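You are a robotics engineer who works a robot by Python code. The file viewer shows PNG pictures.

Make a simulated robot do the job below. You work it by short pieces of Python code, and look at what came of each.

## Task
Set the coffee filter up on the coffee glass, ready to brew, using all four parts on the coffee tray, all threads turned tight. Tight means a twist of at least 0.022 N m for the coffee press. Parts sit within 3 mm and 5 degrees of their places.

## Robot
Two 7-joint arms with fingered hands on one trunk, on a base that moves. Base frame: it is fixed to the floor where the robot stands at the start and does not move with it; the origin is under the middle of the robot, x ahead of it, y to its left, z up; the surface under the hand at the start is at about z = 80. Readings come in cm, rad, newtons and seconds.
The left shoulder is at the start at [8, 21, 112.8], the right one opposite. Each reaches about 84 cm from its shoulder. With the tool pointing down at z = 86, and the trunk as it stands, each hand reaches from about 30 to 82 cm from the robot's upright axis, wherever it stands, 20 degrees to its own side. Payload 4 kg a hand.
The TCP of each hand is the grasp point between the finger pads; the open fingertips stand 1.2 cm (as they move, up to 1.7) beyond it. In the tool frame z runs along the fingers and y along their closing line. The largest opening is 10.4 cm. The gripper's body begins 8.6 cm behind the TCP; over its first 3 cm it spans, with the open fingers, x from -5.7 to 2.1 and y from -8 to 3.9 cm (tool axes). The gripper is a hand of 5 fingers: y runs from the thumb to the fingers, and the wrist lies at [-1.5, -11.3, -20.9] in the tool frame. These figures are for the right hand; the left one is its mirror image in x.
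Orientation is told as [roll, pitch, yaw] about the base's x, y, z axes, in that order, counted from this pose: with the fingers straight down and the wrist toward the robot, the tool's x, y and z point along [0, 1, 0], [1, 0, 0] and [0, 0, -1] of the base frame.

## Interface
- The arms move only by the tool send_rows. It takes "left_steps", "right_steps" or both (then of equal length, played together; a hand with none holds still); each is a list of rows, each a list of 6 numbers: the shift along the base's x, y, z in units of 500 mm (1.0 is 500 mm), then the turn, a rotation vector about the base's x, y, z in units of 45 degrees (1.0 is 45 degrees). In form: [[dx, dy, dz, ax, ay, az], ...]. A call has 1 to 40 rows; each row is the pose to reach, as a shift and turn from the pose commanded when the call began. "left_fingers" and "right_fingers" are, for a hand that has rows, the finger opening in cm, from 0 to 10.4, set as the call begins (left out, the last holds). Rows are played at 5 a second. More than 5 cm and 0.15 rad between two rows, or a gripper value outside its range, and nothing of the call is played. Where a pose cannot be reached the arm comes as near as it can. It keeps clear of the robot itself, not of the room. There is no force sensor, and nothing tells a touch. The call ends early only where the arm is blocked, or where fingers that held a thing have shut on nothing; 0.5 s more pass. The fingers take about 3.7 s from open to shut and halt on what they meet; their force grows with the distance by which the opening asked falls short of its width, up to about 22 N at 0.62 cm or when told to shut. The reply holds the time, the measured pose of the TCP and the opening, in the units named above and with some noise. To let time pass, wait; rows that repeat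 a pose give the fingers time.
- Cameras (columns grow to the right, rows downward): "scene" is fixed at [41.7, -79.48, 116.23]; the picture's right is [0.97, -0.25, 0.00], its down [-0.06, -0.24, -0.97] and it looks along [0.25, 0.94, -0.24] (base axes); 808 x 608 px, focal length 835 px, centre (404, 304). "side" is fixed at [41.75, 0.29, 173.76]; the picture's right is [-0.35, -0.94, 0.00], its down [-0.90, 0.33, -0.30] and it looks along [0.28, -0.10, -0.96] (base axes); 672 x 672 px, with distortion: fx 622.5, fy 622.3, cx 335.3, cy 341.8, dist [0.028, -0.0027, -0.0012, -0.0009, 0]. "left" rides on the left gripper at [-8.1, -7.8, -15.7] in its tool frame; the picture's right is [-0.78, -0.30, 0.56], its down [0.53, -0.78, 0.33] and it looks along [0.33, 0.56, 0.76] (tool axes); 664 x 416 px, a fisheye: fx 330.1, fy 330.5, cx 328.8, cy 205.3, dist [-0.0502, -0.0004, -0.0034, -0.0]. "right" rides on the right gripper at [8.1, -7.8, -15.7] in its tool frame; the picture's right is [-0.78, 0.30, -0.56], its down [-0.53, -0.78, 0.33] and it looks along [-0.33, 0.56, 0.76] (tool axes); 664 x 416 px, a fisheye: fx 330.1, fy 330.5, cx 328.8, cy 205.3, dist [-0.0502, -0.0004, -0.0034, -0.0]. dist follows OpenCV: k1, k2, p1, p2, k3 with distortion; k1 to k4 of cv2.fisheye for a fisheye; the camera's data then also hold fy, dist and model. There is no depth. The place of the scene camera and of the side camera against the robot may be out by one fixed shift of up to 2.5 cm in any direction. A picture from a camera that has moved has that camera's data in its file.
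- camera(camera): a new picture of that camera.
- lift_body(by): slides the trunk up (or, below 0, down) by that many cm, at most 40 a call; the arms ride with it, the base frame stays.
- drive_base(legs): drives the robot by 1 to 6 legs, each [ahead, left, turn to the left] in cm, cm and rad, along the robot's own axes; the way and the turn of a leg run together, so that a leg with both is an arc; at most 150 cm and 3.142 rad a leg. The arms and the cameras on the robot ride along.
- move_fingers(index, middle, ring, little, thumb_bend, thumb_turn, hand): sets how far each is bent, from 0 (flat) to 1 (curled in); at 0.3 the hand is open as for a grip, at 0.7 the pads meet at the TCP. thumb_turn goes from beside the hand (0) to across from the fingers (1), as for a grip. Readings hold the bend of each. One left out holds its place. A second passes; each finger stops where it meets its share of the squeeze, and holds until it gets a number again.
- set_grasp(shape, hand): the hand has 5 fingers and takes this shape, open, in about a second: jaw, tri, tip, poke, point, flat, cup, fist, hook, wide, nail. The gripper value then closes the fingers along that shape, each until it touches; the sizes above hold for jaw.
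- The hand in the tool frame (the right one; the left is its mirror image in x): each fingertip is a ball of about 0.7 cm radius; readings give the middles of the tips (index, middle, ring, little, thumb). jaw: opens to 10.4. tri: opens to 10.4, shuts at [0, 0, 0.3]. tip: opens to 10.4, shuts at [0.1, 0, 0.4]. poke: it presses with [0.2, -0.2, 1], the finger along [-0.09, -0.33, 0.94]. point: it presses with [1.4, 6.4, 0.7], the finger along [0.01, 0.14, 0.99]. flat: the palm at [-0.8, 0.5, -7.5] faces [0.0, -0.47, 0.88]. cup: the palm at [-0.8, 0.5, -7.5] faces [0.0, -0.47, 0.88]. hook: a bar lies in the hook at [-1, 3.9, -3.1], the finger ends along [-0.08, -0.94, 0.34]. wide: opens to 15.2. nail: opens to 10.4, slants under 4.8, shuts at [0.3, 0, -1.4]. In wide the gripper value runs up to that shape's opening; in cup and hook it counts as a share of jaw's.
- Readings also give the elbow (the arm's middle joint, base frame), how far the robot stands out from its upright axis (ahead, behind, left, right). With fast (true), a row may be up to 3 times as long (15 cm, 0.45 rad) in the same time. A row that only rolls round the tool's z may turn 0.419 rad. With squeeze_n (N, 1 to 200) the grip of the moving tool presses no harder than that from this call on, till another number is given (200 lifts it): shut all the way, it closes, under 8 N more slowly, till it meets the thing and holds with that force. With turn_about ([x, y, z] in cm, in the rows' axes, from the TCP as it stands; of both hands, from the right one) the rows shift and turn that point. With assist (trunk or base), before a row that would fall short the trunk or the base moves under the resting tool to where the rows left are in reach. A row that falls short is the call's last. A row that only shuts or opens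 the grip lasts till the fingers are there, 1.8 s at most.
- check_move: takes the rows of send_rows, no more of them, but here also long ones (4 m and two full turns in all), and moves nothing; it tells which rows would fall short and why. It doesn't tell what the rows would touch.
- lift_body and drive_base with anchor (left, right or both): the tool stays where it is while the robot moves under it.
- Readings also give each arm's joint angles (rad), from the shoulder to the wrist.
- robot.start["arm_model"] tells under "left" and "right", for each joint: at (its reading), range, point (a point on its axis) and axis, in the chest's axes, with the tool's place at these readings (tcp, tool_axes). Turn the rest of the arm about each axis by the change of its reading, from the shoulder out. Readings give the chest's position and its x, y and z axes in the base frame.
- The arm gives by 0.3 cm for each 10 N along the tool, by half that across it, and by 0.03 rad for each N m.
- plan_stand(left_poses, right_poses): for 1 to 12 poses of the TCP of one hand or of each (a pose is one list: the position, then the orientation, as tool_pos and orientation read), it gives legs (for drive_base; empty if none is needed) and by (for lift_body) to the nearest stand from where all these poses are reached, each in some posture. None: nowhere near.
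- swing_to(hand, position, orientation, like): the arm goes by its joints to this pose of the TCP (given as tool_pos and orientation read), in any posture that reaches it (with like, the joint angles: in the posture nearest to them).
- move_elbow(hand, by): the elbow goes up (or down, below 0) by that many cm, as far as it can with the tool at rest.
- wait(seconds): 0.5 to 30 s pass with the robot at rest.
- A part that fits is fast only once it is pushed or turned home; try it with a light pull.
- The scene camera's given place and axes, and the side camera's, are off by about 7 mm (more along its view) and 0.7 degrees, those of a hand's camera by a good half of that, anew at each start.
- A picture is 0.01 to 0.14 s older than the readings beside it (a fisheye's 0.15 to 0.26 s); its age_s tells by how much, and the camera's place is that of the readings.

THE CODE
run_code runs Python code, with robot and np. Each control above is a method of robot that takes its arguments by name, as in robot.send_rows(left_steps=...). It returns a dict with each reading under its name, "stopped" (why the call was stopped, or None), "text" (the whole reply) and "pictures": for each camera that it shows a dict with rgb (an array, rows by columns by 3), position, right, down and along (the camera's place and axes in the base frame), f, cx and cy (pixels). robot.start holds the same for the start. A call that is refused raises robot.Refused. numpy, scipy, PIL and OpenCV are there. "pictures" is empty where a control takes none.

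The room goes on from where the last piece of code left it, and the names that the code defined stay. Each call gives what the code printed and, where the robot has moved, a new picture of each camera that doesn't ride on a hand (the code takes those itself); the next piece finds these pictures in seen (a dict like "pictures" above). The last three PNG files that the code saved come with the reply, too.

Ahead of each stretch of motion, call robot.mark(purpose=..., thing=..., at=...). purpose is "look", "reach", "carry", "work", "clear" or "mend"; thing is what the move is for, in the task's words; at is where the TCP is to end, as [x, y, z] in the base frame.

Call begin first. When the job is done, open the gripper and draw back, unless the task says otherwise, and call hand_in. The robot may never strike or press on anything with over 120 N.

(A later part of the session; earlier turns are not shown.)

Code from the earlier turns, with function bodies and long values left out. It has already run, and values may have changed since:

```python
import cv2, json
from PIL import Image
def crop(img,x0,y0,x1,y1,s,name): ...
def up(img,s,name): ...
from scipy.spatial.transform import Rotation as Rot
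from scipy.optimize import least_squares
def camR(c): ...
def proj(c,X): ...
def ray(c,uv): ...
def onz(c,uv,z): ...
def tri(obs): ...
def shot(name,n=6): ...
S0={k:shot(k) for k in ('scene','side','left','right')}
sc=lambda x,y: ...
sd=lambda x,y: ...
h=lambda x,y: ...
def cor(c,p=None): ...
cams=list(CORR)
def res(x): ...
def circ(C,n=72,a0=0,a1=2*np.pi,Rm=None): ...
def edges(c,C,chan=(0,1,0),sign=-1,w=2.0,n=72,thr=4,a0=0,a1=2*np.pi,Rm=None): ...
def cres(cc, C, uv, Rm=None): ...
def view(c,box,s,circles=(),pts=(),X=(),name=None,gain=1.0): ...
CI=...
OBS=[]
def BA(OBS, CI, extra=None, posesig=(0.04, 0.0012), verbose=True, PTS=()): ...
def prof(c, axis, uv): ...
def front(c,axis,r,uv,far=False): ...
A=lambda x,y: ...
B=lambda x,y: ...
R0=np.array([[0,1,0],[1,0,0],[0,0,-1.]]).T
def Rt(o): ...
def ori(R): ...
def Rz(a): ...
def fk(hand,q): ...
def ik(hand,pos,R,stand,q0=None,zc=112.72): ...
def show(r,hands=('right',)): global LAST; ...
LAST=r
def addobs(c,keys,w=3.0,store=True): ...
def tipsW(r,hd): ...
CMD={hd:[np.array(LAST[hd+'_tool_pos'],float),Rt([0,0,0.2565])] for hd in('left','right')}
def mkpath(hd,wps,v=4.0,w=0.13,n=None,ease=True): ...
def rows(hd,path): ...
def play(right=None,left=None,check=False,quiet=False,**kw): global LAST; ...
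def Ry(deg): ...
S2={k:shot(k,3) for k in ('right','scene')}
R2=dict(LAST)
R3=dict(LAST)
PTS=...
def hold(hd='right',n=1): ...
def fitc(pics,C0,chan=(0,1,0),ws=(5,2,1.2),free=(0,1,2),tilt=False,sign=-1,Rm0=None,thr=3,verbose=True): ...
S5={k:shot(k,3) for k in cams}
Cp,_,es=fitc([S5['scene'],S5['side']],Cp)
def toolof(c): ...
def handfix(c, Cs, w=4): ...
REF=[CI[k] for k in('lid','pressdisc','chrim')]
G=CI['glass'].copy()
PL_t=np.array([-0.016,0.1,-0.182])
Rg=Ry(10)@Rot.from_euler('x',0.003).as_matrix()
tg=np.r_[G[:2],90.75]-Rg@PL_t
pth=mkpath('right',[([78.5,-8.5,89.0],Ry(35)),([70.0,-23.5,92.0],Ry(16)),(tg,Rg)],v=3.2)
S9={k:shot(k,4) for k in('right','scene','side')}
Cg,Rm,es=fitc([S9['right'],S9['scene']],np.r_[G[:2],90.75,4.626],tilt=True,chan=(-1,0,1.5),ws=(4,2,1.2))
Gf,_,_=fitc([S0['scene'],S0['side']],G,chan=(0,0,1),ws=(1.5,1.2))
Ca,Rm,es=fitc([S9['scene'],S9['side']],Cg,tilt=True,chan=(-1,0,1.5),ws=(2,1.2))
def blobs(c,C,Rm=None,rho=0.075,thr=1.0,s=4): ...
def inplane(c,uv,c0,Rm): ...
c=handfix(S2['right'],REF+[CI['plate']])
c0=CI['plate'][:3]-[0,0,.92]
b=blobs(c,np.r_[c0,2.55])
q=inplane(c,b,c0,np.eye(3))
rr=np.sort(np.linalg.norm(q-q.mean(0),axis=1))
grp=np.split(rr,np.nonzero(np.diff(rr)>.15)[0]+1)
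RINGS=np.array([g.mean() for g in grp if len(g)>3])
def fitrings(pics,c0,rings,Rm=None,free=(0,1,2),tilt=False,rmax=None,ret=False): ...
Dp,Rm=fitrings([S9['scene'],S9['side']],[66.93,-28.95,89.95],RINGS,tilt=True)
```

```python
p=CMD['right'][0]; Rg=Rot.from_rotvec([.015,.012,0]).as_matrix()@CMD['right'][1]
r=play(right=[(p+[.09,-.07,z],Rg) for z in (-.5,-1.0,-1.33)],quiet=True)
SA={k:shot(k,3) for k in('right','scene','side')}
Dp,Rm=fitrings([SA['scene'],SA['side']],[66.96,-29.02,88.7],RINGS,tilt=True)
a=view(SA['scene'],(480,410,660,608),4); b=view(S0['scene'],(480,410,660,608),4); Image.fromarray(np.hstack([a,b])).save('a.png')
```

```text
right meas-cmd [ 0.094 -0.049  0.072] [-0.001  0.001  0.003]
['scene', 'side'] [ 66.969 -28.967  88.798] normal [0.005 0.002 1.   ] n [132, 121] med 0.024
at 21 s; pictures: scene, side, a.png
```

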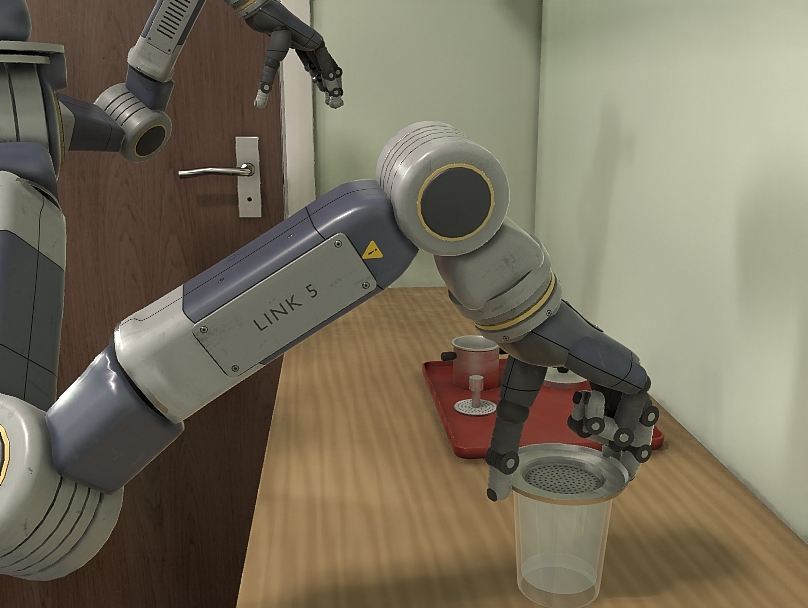

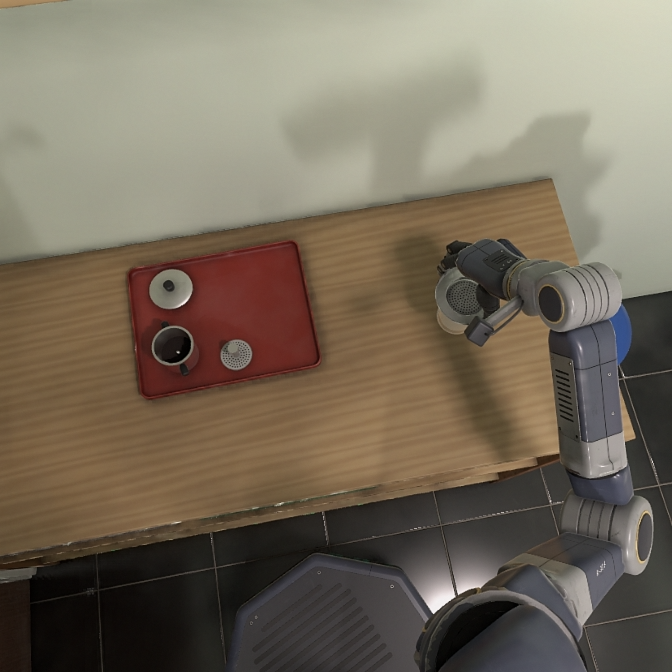

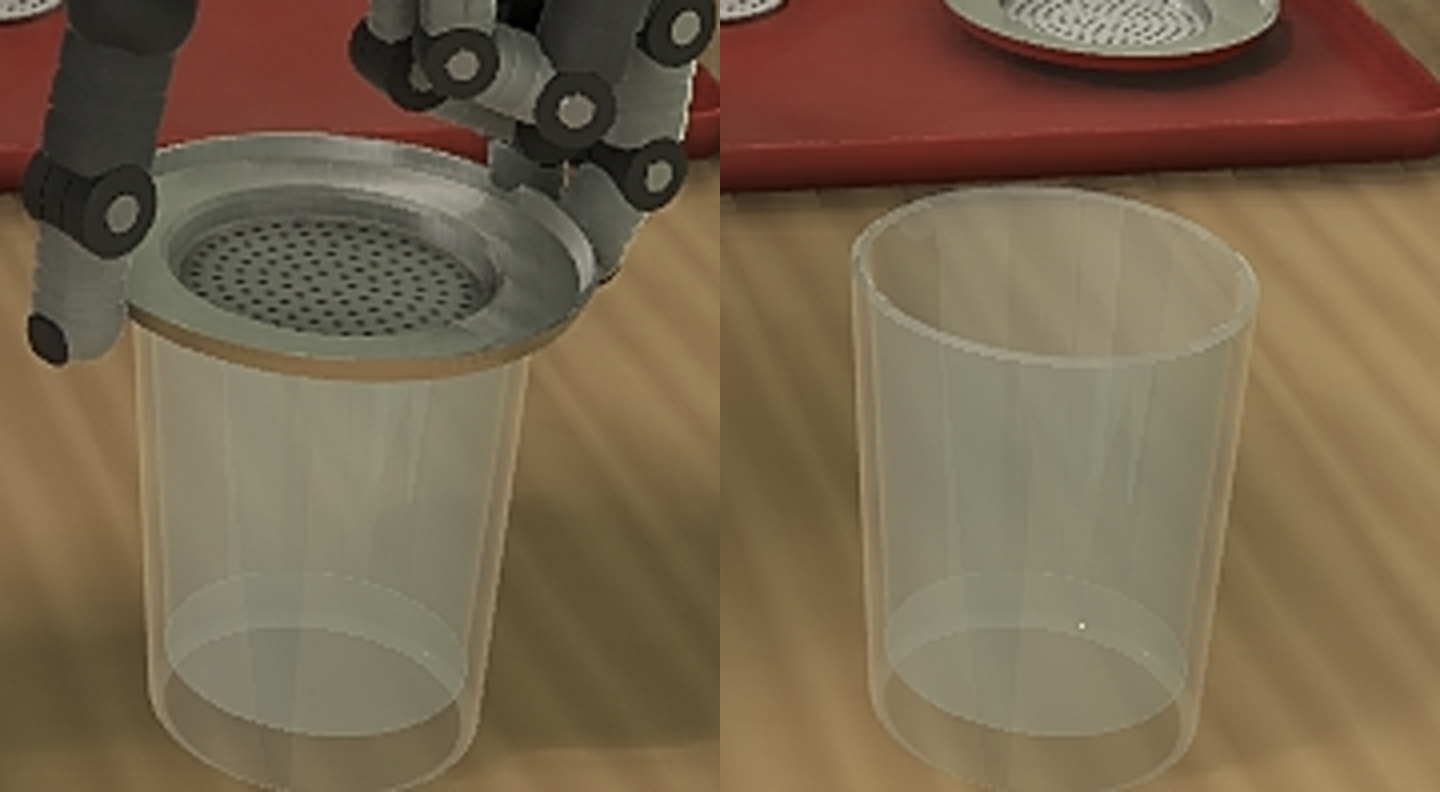

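```python
robot.mark(purpose='clear',thing='filter plate on the coffee glass',at=[67.2,-28.0,93.5])
p=CMD['right'][0]+[0,-.03,-.05]; Rg=CMD['right'][1]
r=play(right=[(p,Rg)]*4+[(p+[0,0,.8],Rg),(p+[0,0,2.3],Rg),(p+[.2,1,4.2],Rg)],right_fingers=10.4,quiet=True); print(LAST['right_finger_gap'])
SB={k:shot(k,3) for k in('right','scene','side')}
Dp,Rm=fitrings([SB['scene'],SB['side']],[66.96,-29.02,88.7],RINGS,tilt=True)
PR=CI['pressdisc'].copy()
print('press',[prof(S0['scene'],PR,A(*p)) for p in [(468,630),(648,632),(466,770),(642,770),(503,850),(605,850)]])
robot.mark(purpose='reach',thing='coffee press',at=[PR[0],PR[1],84.2])
pth=mkpath('right',[([70.5,-8,93.5],Ry(12)),([PR[0],PR[1],87.0],Ry(15))],v=3.5)
r=play(right=pth,right_fingers=2.8)
SC={k:shot(k,3) for k in cams}
Dp,Rm=fitrings([SC['scene'],SC['side']],[66.96,-29.02,88.7],RINGS,tilt=True)
c=handfix(SC['right'],REF)
view(c,(100,0,460,416),3,X=tipsW(LAST,'right'),name='a.png',gain=1.3)
view(SC['scene'],(425,290,545,425),9,X=tipsW(LAST,'right'),name='b.png',gain=1.3);
```

```text
right meas-cmd [ 0.084 -0.079 -0.058] [-0.003  0.     0.003]
9.82
['scene', 'side'] [ 66.952 -28.975  88.695] normal [-0.     0.004  1.   ] n [134, 116] med 0.02
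press [array([ 0.83, 84.31]), array([ 0.863, 84.342]), array([ 0.824, 82.908]), array([ 0.838, 82.961]), array([ 0.459, 82.112]), array([ 0.506, 82.144])]
t 27.8 stopped None chest [14.56, 10.04, 112.82]
  right [72.94, 5.61, 86.87] [-0.003, 0.005, 0.26] gap 2.75 tri bend [0.59, 0.59, 0.95, 0.96, 0.6, 1.0]
   tips [[0.91, 2.12, 0.42], [-0.96, 2.1, 0.41], [-2.47, -0.75, -5.44], [-3.6, -0.87, -6.2], [0.09, -2.13, 0.2]]
   q [0.763, 0.974, -1.178, 1.707, 0.579, -1.456, 0.632] elbow [47.41, -21.88, 95.37]
  extra {"right joints allow a turn about the tool's z of": [2.618, -2.618]}
   right meas-cmd [ 0.003  0.044 -0.13 ] [-0.004  0.004 -0.002]
['scene', 'side'] [ 66.954 -28.975  88.694] normal [0.005 0.004 1.   ] n [131, 129] med 0.019
handfix [-0.028 -0.307  0.221] -> TCP [72.847  5.468 87.239]
at 28 s; pictures: scene, side, a.png, b.png
```

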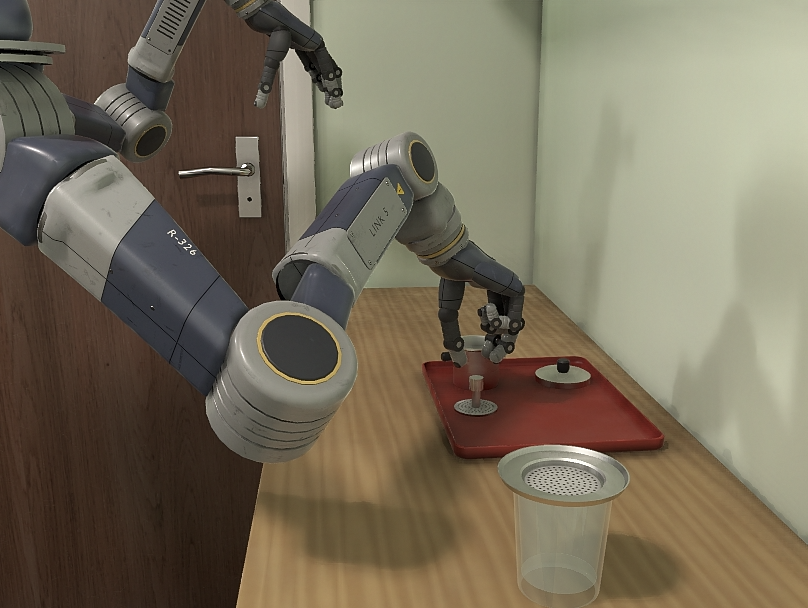

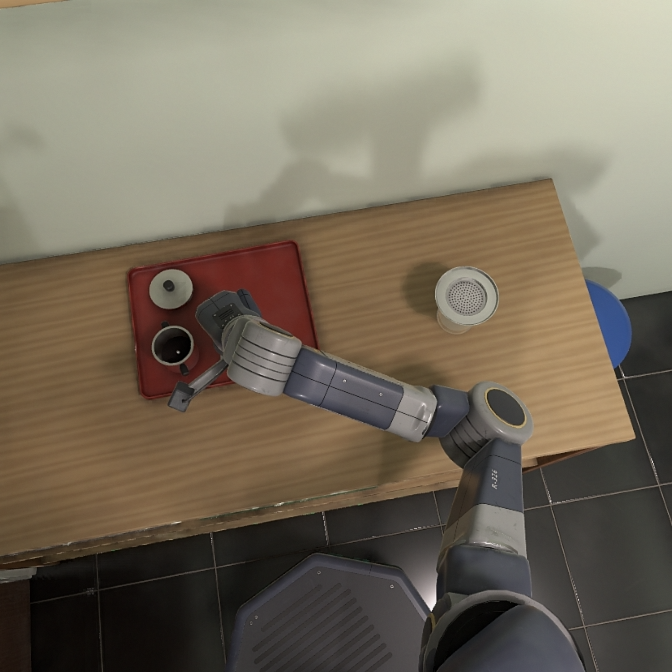

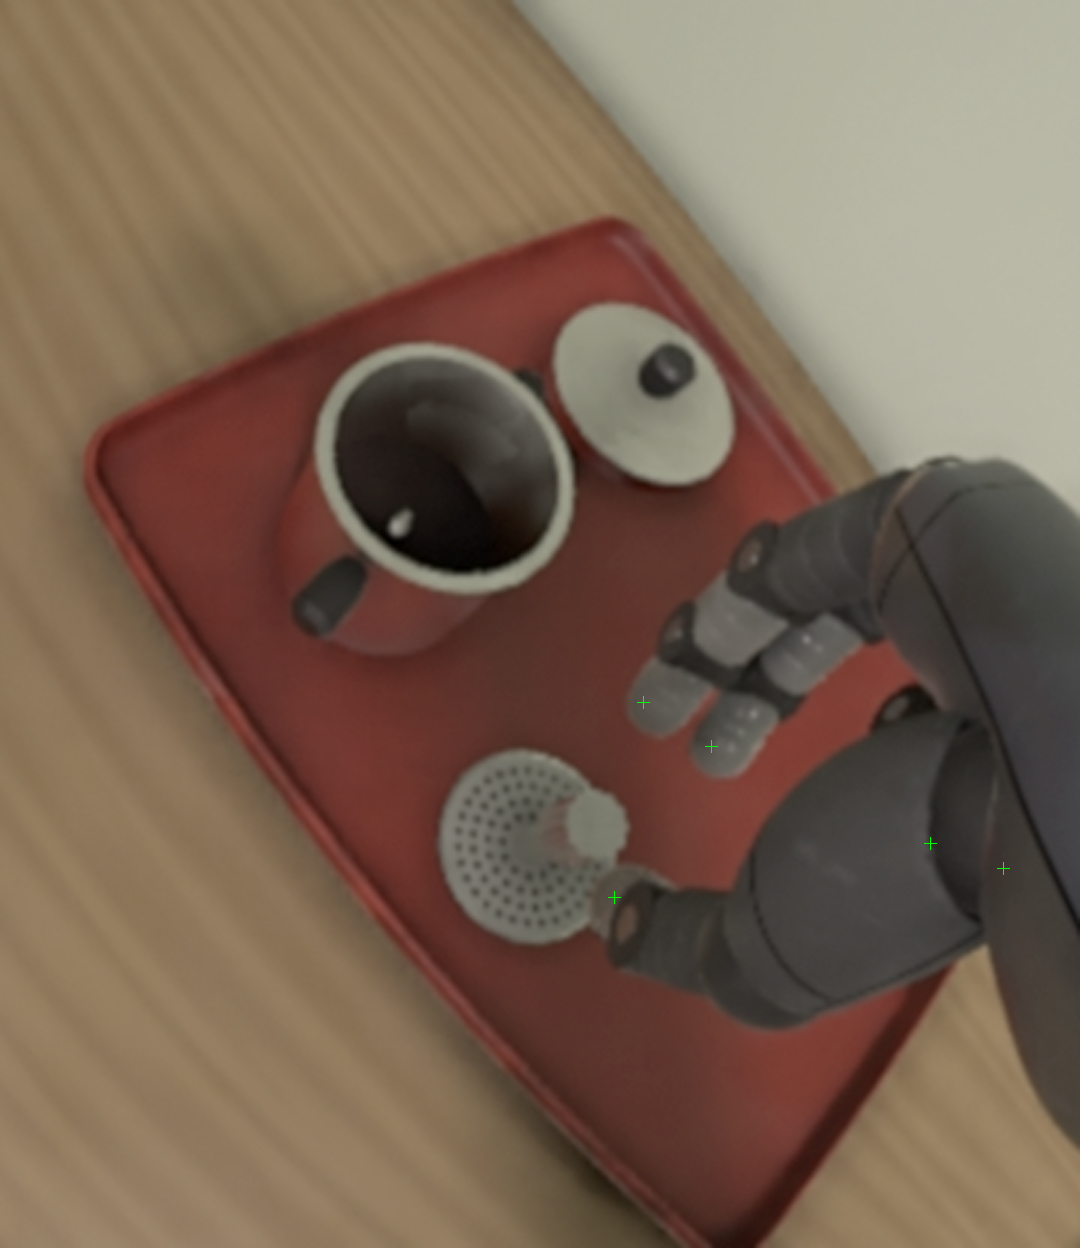

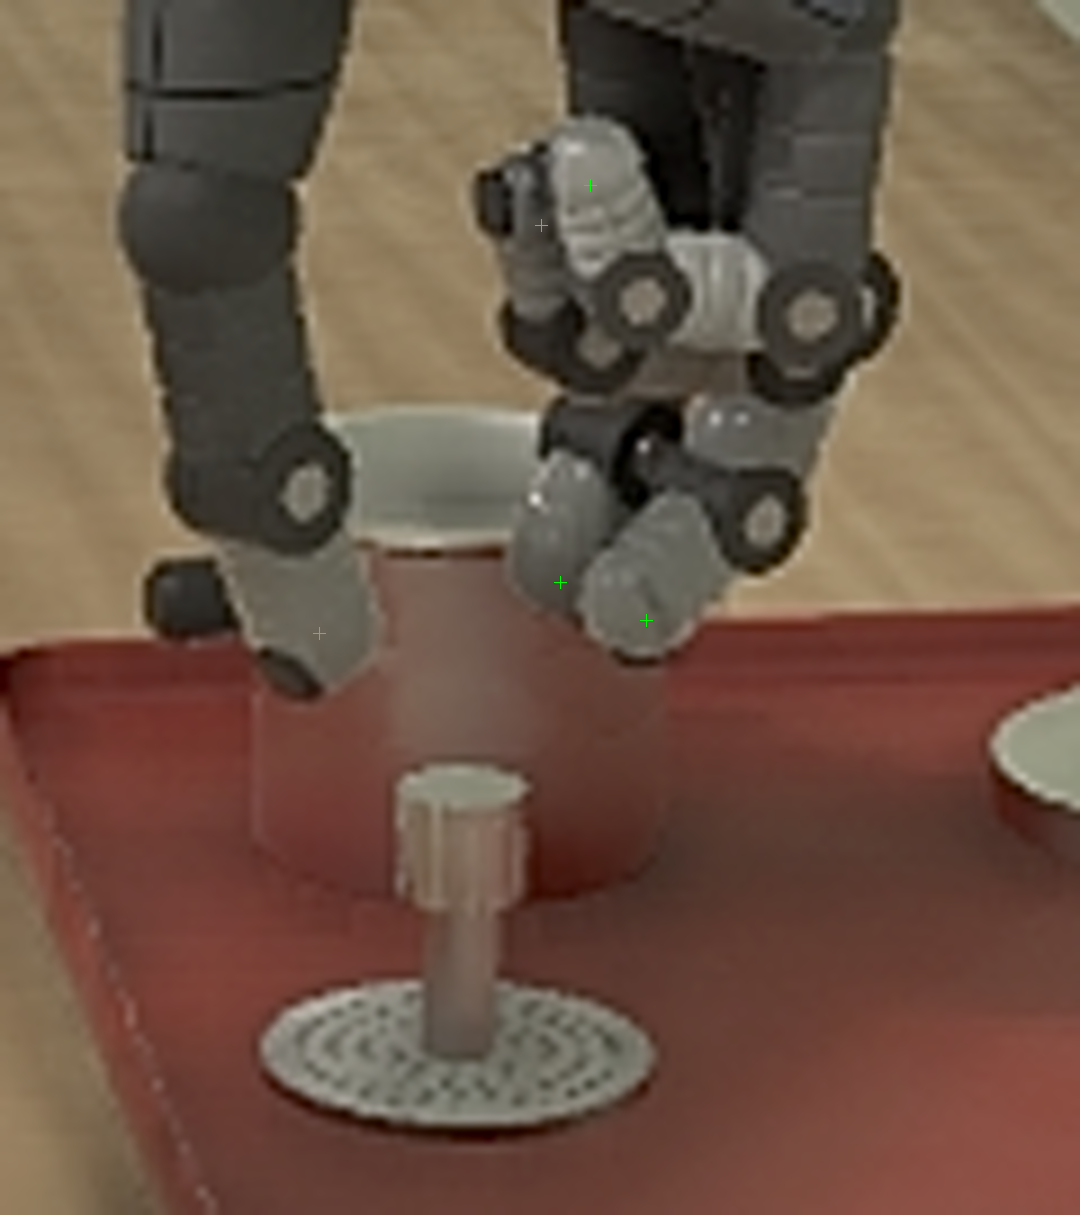

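```python
addobs(SC['right'],['lid','chrim','pressdisc'],w=6)
CI['plate2']=Cp.copy()
addobs(S5['right'],['lid','chrim','pressdisc','plate2'],w=5); addobs(S5['scene'],['plate2']); addobs(S5['side'],['plate2'])
BA(OBS,CI,PTS=PTS,posesig=(0.07,0.001))
REF=[CI[k] for k in('lid','pressdisc','chrim')]; CH=CI['chrim'].copy(); PR=CI['pressdisc'].copy()
c=handfix(SC['right'],REF)
Ci,_,_=fitc([c],np.r_[CH[:2],CH[2]-.03,2.7],free=(3,),sign=1,ws=(3,1.5))
view(c,(190,105,300,225),9,gain=1.8,circles=[np.r_[CH[:2],82.1,2.72]],X=[np.r_[CH[:2],z] for z in(82,82.5,83,83.5)],name='a.png')
a=view(SC['left'],(575,100,625,160),12,gain=1.8,circles=[np.r_[CH[:2],82.1,2.72]],X=[np.r_[CH[:2],z] for z in(82,83)])
b=view(SC['side'],(150,318,200,378),12,gain=1.8,circles=[np.r_[CH[:2],82.1,2.72]],X=[np.r_[CH[:2],z] for z in(82,83)])
Image.fromarray(np.hstack([a,b])).save('b.png')
```

```text
right lid shift [-0.201  0.323  0.004] 72
right chrim shift [-0.13   0.276 -0.005] 72
right pressdisc shift [-0.009  0.388  0.046] 58
right lid shift [-0.048  0.112  0.032] 72
right chrim shift [-0.034  0.108  0.026] 72
right pressdisc shift [-0.026  0.123  0.028] 65
right plate2 shift [-0.045  0.129  0.018] 57
scene plate2 shift [0.002 0.008 0.022] 72
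side plate2 shift [ 0.005 -0.012  0.029] 42
scene [0.053 0.258 0.568] [-3.326  3.085  1.922] sd [0.102 0.087 0.121]
side [-0.381 -0.149 -0.083] [ 6.178 -1.16  -2.35 ] sd [0.279 0.232 0.124]
left [ 0.133 -0.042  0.334] [-8.674  0.989 -2.053] sd [0.123 0.111 0.123]
right [ 0.298 -0.137 -0.58 ] [10.38  -2.919  1.891] sd [0.054 0.068 0.064]
chrim [75.872 13.723 85.844  3.066] sd [0.045 0.072 0.054 0.007]
glass [ 66.992 -29.038  88.999   3.574] sd [0.059 0.077 0.058 0.01 ]
lid [86.852 12.074 81.29   3.403] sd [0.052 0.078 0.061 0.009]
plate [82.918  0.258 81.609  4.635] sd [0.049 0.073 0.059 0.009]
plate2 [82.084 -1.757 81.624  4.638] sd [0.049 0.073 0.058 0.01 ]
pressdisc [72.967  5.631 80.753  2.45 ] sd [0.044 0.07  0.056 0.006]
bias [-0.096 -0.122 -0.185 -0.366] cost 162.49617228416648 3130
[[ 0.058  0.003 -0.066  0.216  0.995  0.147]
 [-0.007  0.023 -0.067 -0.307 -0.864  0.27 ]
 [-0.049 -0.125  0.055  1.001 -0.489  0.184]
 [-0.051 -0.005  0.084 -0.562 -0.955 -0.229]
 [-0.061 -0.07   0.136  0.717 -0.131 -0.52 ]
 [-0.044  0.008 -0.058 -0.059  0.251  0.288]
 [ 0.18   0.088 -0.103 -0.807  0.977  0.069]
 [-0.003  0.068  0.006 -0.129  0.139 -0.216]]
handfix [-0.039 -0.194  0.169] -> TCP [72.836  5.582 87.187]
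['right'] [75.872 13.723 85.814  2.705] tilt deg [0. 0.] n [120] med 0.3
at 28 s; pictures: a.png, b.png
```

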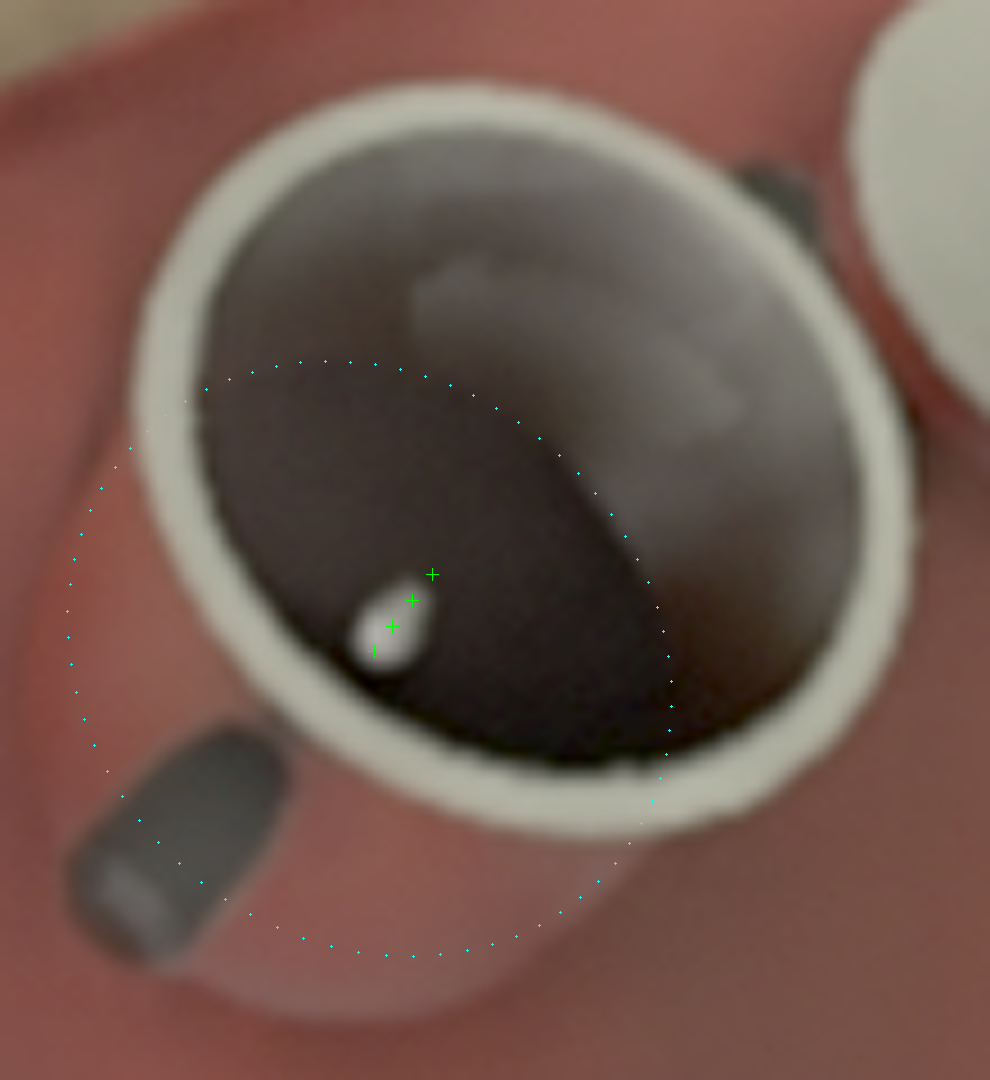

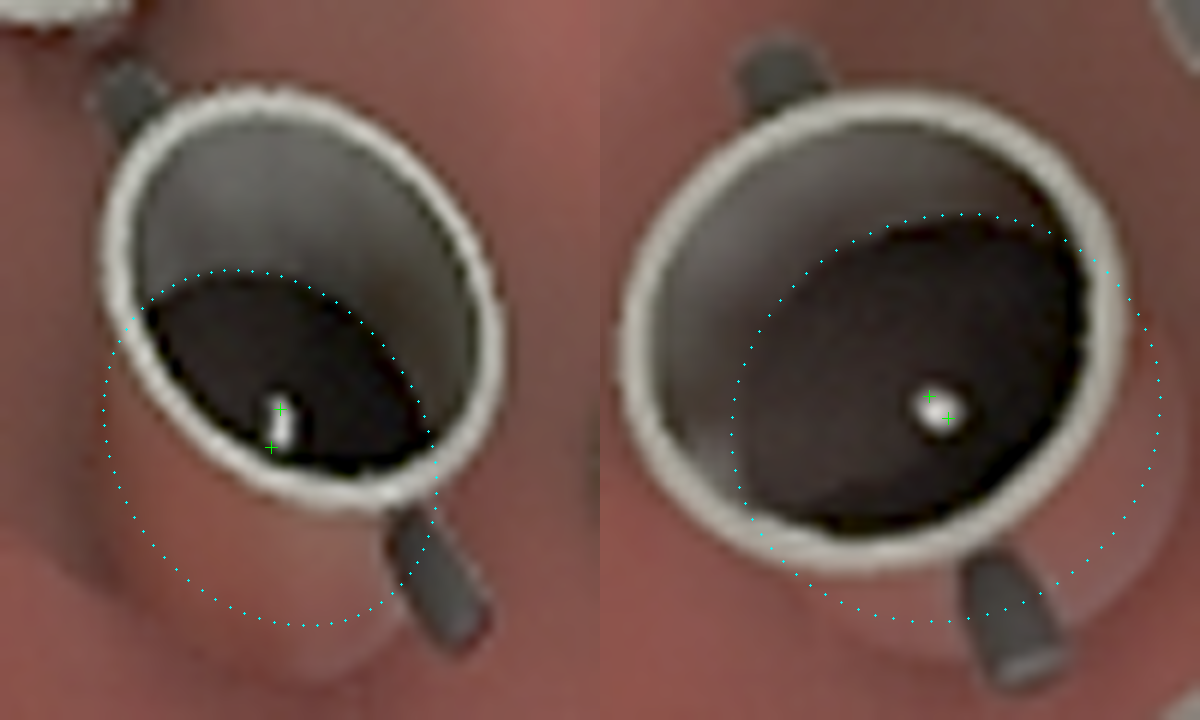

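```python
c2=shot('right',3); print(c2['age_s'],SC['right']['age_s'],c2['position'],SC['right']['position'],np.abs(c2['rgb'].astype(int)-SC['right']['rgb']).mean())
c2=handfix(c2,REF)
def fkW(r,hd):
    p,R_,pts=fk(hd,r[hd+'_joint angles']); Rc=np.array(r['chest axes']).T; return np.array(r['chest position'])+Rc@p
for r_ in (R2,R3,LAST): print(fkW(r_,'right'),r_['right_tool_pos'])
s2=shot('scene',4)
pt,Rtl=toolof(c2)
tips=np.array([[.86,2.1,.4],[-.86,2.1,.4],[0,-2.13,.27]])
view(s2,(435,325,525,395),14,X=pt+tips@Rtl.T,name='a.png',gain=1.6)
view(c2,(180,170,300,340),7,X=pt+tips@Rtl.T,name='b.png',gain=1.6);
```

```text
0.165 0.165 [ 63.35  11.64 102.7 ] [ 63.35  11.64 102.7 ] 1.4631446458912574
handfix [-0.04  -0.193  0.169] -> TCP [72.836  5.582 87.187]
[82.065 -0.017 88.161] [82.33, -0.02, 88.01]
[82.536  0.035 82.033] [82.77, 0.13, 81.9]
[72.709  5.702 87.139] [72.94, 5.61, 86.87]
at 28 s; pictures: a.png, b.png
```

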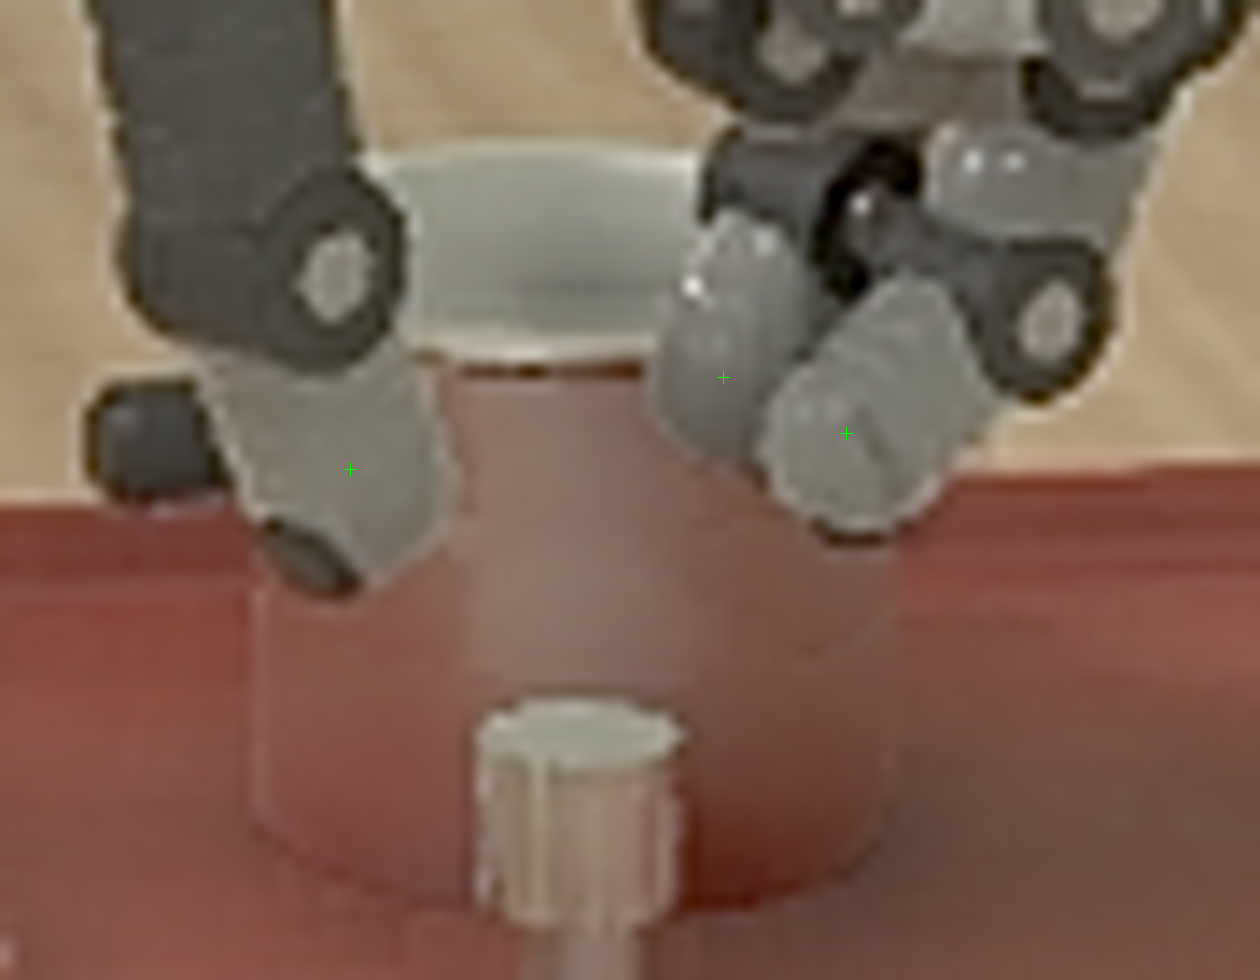

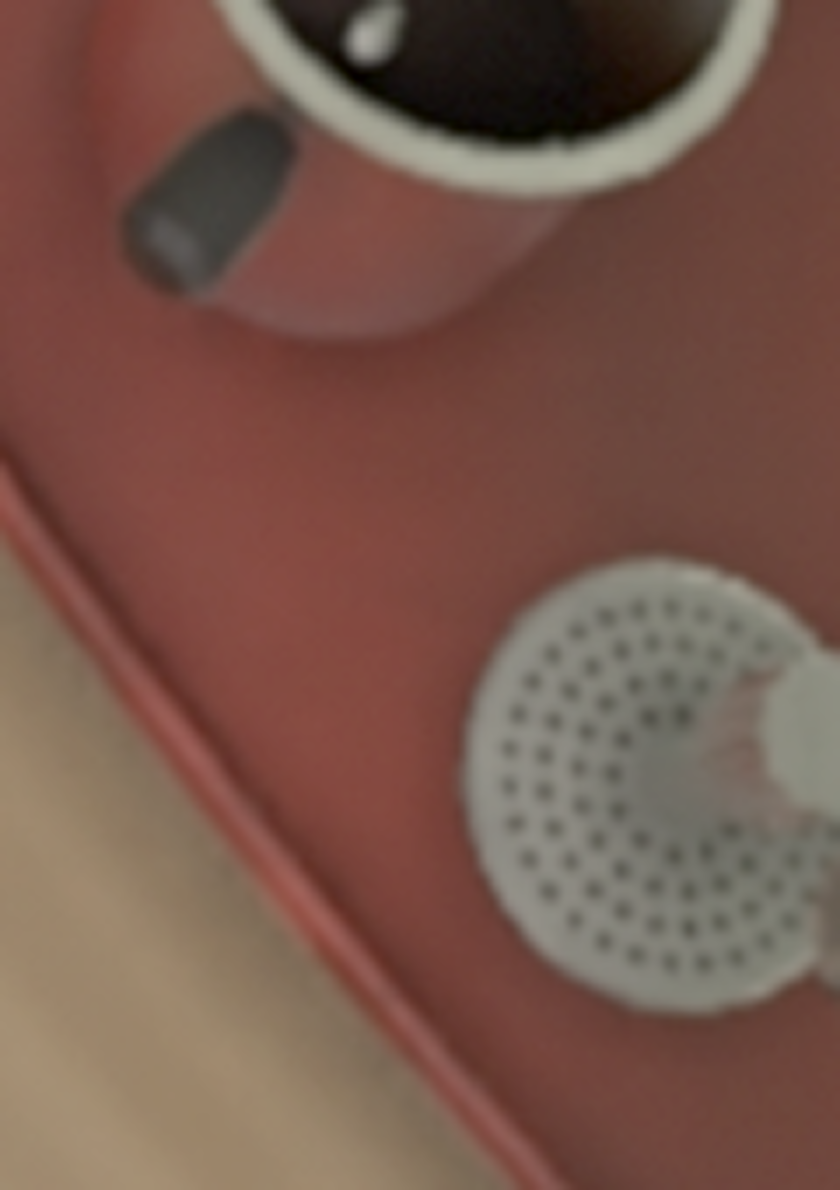

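```python
RL=Rz(np.radians(-65))@Rot.from_euler('y',np.radians(-32)).as_matrix()@R0
TIPL=np.array([-1.4,6.4,0.7])
ha=np.radians(185.2); uh=np.array([np.cos(ha),np.sin(ha),0]); vh=np.array([np.sin(ha),-np.cos(ha),0])
stop=np.r_[CH[:2],84.6]+3.9*uh+1.25*vh; print(stop,RL[:,2])
pre=stop+np.array([-.6,1.4,1.2])
pl=mkpath('left',[(pre-RL@TIPL+[-2,4,6],Rz(np.radians(-52))@Rot.from_euler('y',np.radians(-27)).as_matrix()@R0),(pre-RL@TIPL,RL)],n=17)
pr=mkpath('right',[([PR[0]+.08,PR[1]-.02,85.2],Ry(15)@Rot.from_rotvec([-.004,.003,0]).as_matrix())],n=17)
print(Rot.from_matrix(pr[-1][1]@Ry(15).T).as_rotvec())
print(ik('left',stop-RL@TIPL,RL,(14.3,10,.256)))
play(right=pr,left=pl,check=True);
```

```text
[71.875 14.615 84.6  ] [ 0.224 -0.48  -0.848]
[ 0.004 -0.003 -0.   ]
(array([ 0.23 ,  0.77 , -0.679,  0.98 ,  1.589, -1.128, -1.325]), np.float64(0.002260898106752056), array([[ 16.395,  32.287, 119.75 ],
       [ 16.415,  32.292, 112.75 ],
       [ 21.96 ,  35.222, 106.3  ],
       [ 33.355,  42.643,  90.176],
       [ 42.769,  41.162,  92.467],
       [ 63.107,  39.873,  93.53 ],
       [ 65.861,  33.945,  91.02 ]]))
check: every row is in reach
left fingertips at the last pose, as now bent (base frame): [[71.5, 17.1, 85.8], [73.1, 17.7, 85.8], [74.6, 18.6, 86.2], [75.5, 20.3, 87.7], [67.9, 26.4, 79.7]]
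right fingertips at the last pose, as now bent (base frame): [[74.9, 7.1, 84.8], [75.3, 5.3, 84.8], [73.0, 3.0, 90.7], [73.2, 1.9, 91.4], [71.0, 5.1, 84.9]]
at 28 s; pictures: scene, side
```

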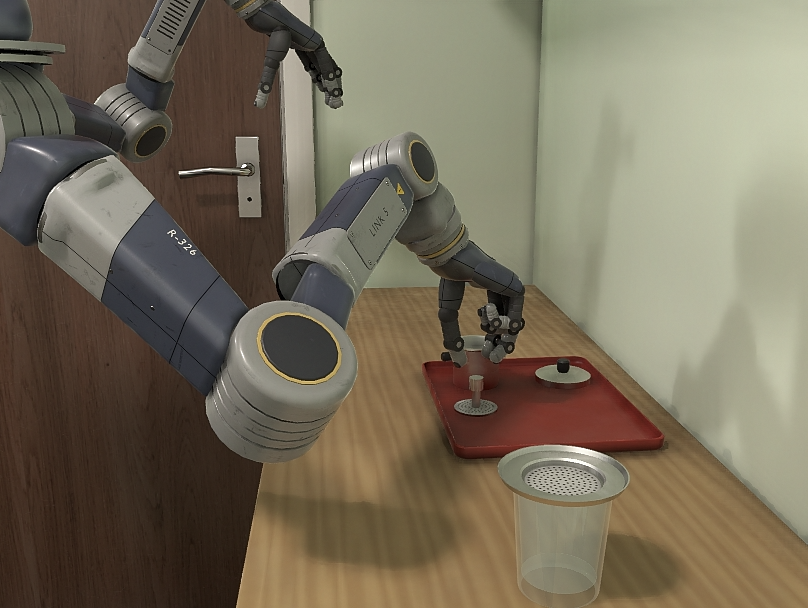

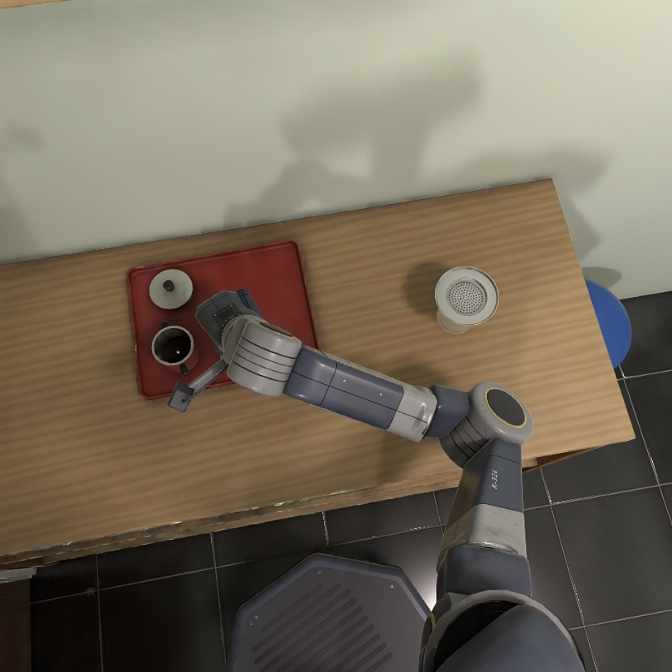

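```python
CMD['right'][1]=Rot.from_rotvec([-.003,.003,.001]).as_matrix()@CMD['right'][1]
robot.mark(purpose='reach',thing='coffee press, and the chamber handle with the left index',at=[PR[0],PR[1],84.1])
show(robot.set_grasp(shape='point',hand='left'),('left',))
show(robot.set_grasp(shape='tip',hand='right'))
tl=np.array(LAST['left_fingertips']); print('left tips at stop',stop-RL@TIPL+tl@RL.T)
assert (stop-RL@TIPL+tl@RL.T)[:,2].min()>82.5
pr=mkpath('right',[([PR[0]+.1,PR[1],85.4],Ry(15))],n=17)
r=play(right=pr,left=pl,right_fingers=2.5)
SD={k:shot(k,3) for k in cams}
c=handfix(SD['right'],REF)
view(c,(100,0,460,416),3,X=tipsW(LAST,'right'),name='a.png',gain=1.3)
view(SD['scene'],(405,290,545,425),9,X=np.r_[tipsW(LAST,'right'),tipsW(LAST,'left')],name='b.png',gain=1.3)
view(SD['left'],(0,0,664,416),2,X=tipsW(LAST,'left'),circles=[CH],name='c.png',gain=1.3);
```

```text
t 29.4 stopped None chest [14.54, 10.02, 112.82]
  left [59.24, 44.88, 114.54] [0.001, 0.001, 0.256] gap 0.0 point bend [0.27, 0.99, 0.96, 0.96, 0.95, 0.57]
   tips [[-1.28, 6.21, 0.25], [0.91, -0.76, -5.56], [2.52, -0.95, -5.72], [3.62, -0.93, -6.17], [-1.75, 3.48, -2.72]]
   q [0.621, 1.574, -0.634, 1.553, 0.991, -2.014, 0.552] elbow [35.07, 56.06, 111.45]
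t 30.3 stopped None chest [14.54, 10.02, 112.82]
  right [72.93, 5.77, 87.05] [-0.002, 0.0, 0.26] gap 9.72 tip bend [0.31, 0.91, 0.95, 0.96, 0.34, 0.98]
   tips [[0.08, 5.71, 0.28], [-0.86, -0.42, -4.21], [-2.47, -0.75, -5.44], [-3.6, -0.87, -6.2], [-0.01, -5.74, 0.16]]
   q [0.766, 0.972, -1.178, 1.709, 0.579, -1.456, 0.632] elbow [47.51, -21.89, 95.68]
left tips at stop [[71.609 15.233 84.639]
 [69.961 24.162 86.305]
 [71.224 25.286 86.686]
 [72.256 25.984 87.   ]
 [69.53  18.65  85.717]]
t 34.8 stopped None chest [14.4, 9.98, 112.77]
  right [73.03, 5.58, 85.32] [-0.002, 0.0, 0.26] gap 2.62 tip bend [0.6, 0.93, 0.95, 0.96, 0.6, 1.0]
   tips [[0.08, 1.89, 0.39], [-1.02, -0.37, -4.68], [-2.47, -0.75, -5.44], [-3.64, -0.82, -6.09], [-0.03, -1.94, 0.38]]
   q [0.771, 0.941, -1.197, 1.688, 0.55, -1.417, 0.623] elbow [47.01, -21.85, 94.44]
  left [69.9, 21.95, 83.01] [0.001, -0.561, -1.136] gap 0.0 point bend [0.29, 1.0, 1.0, 1.0, 0.99, 0.87]
   tips [[-1.38, 5.85, 0.31], [0.9, -0.72, -5.76], [2.52, -0.93, -6.34], [3.75, -0.93, -6.71], [-1.82, 3.05, -2.71]]
   q [0.342, 0.796, -0.812, 1.052, 1.665, -1.119, -1.29] elbow [32.79, 45.1, 90.63]
  extra {"left joints allow a turn about the tool's z of": [1.222, -4.189], "right joints allow a turn about the tool's z of": [1.047, -2.618]}
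   right meas-cmd [-0.037 -0.051 -0.08 ] [-0.002 -0.001 -0.002]
   left meas-cmd [-0.193  0.088  0.008] [-0.002 -0.002 -0.001]
handfix [-0.025  0.062 -0.065] -> TCP [73.054  5.742 85.527]
at 35 s; pictures: scene, side, a.png, b.png, c.png
```

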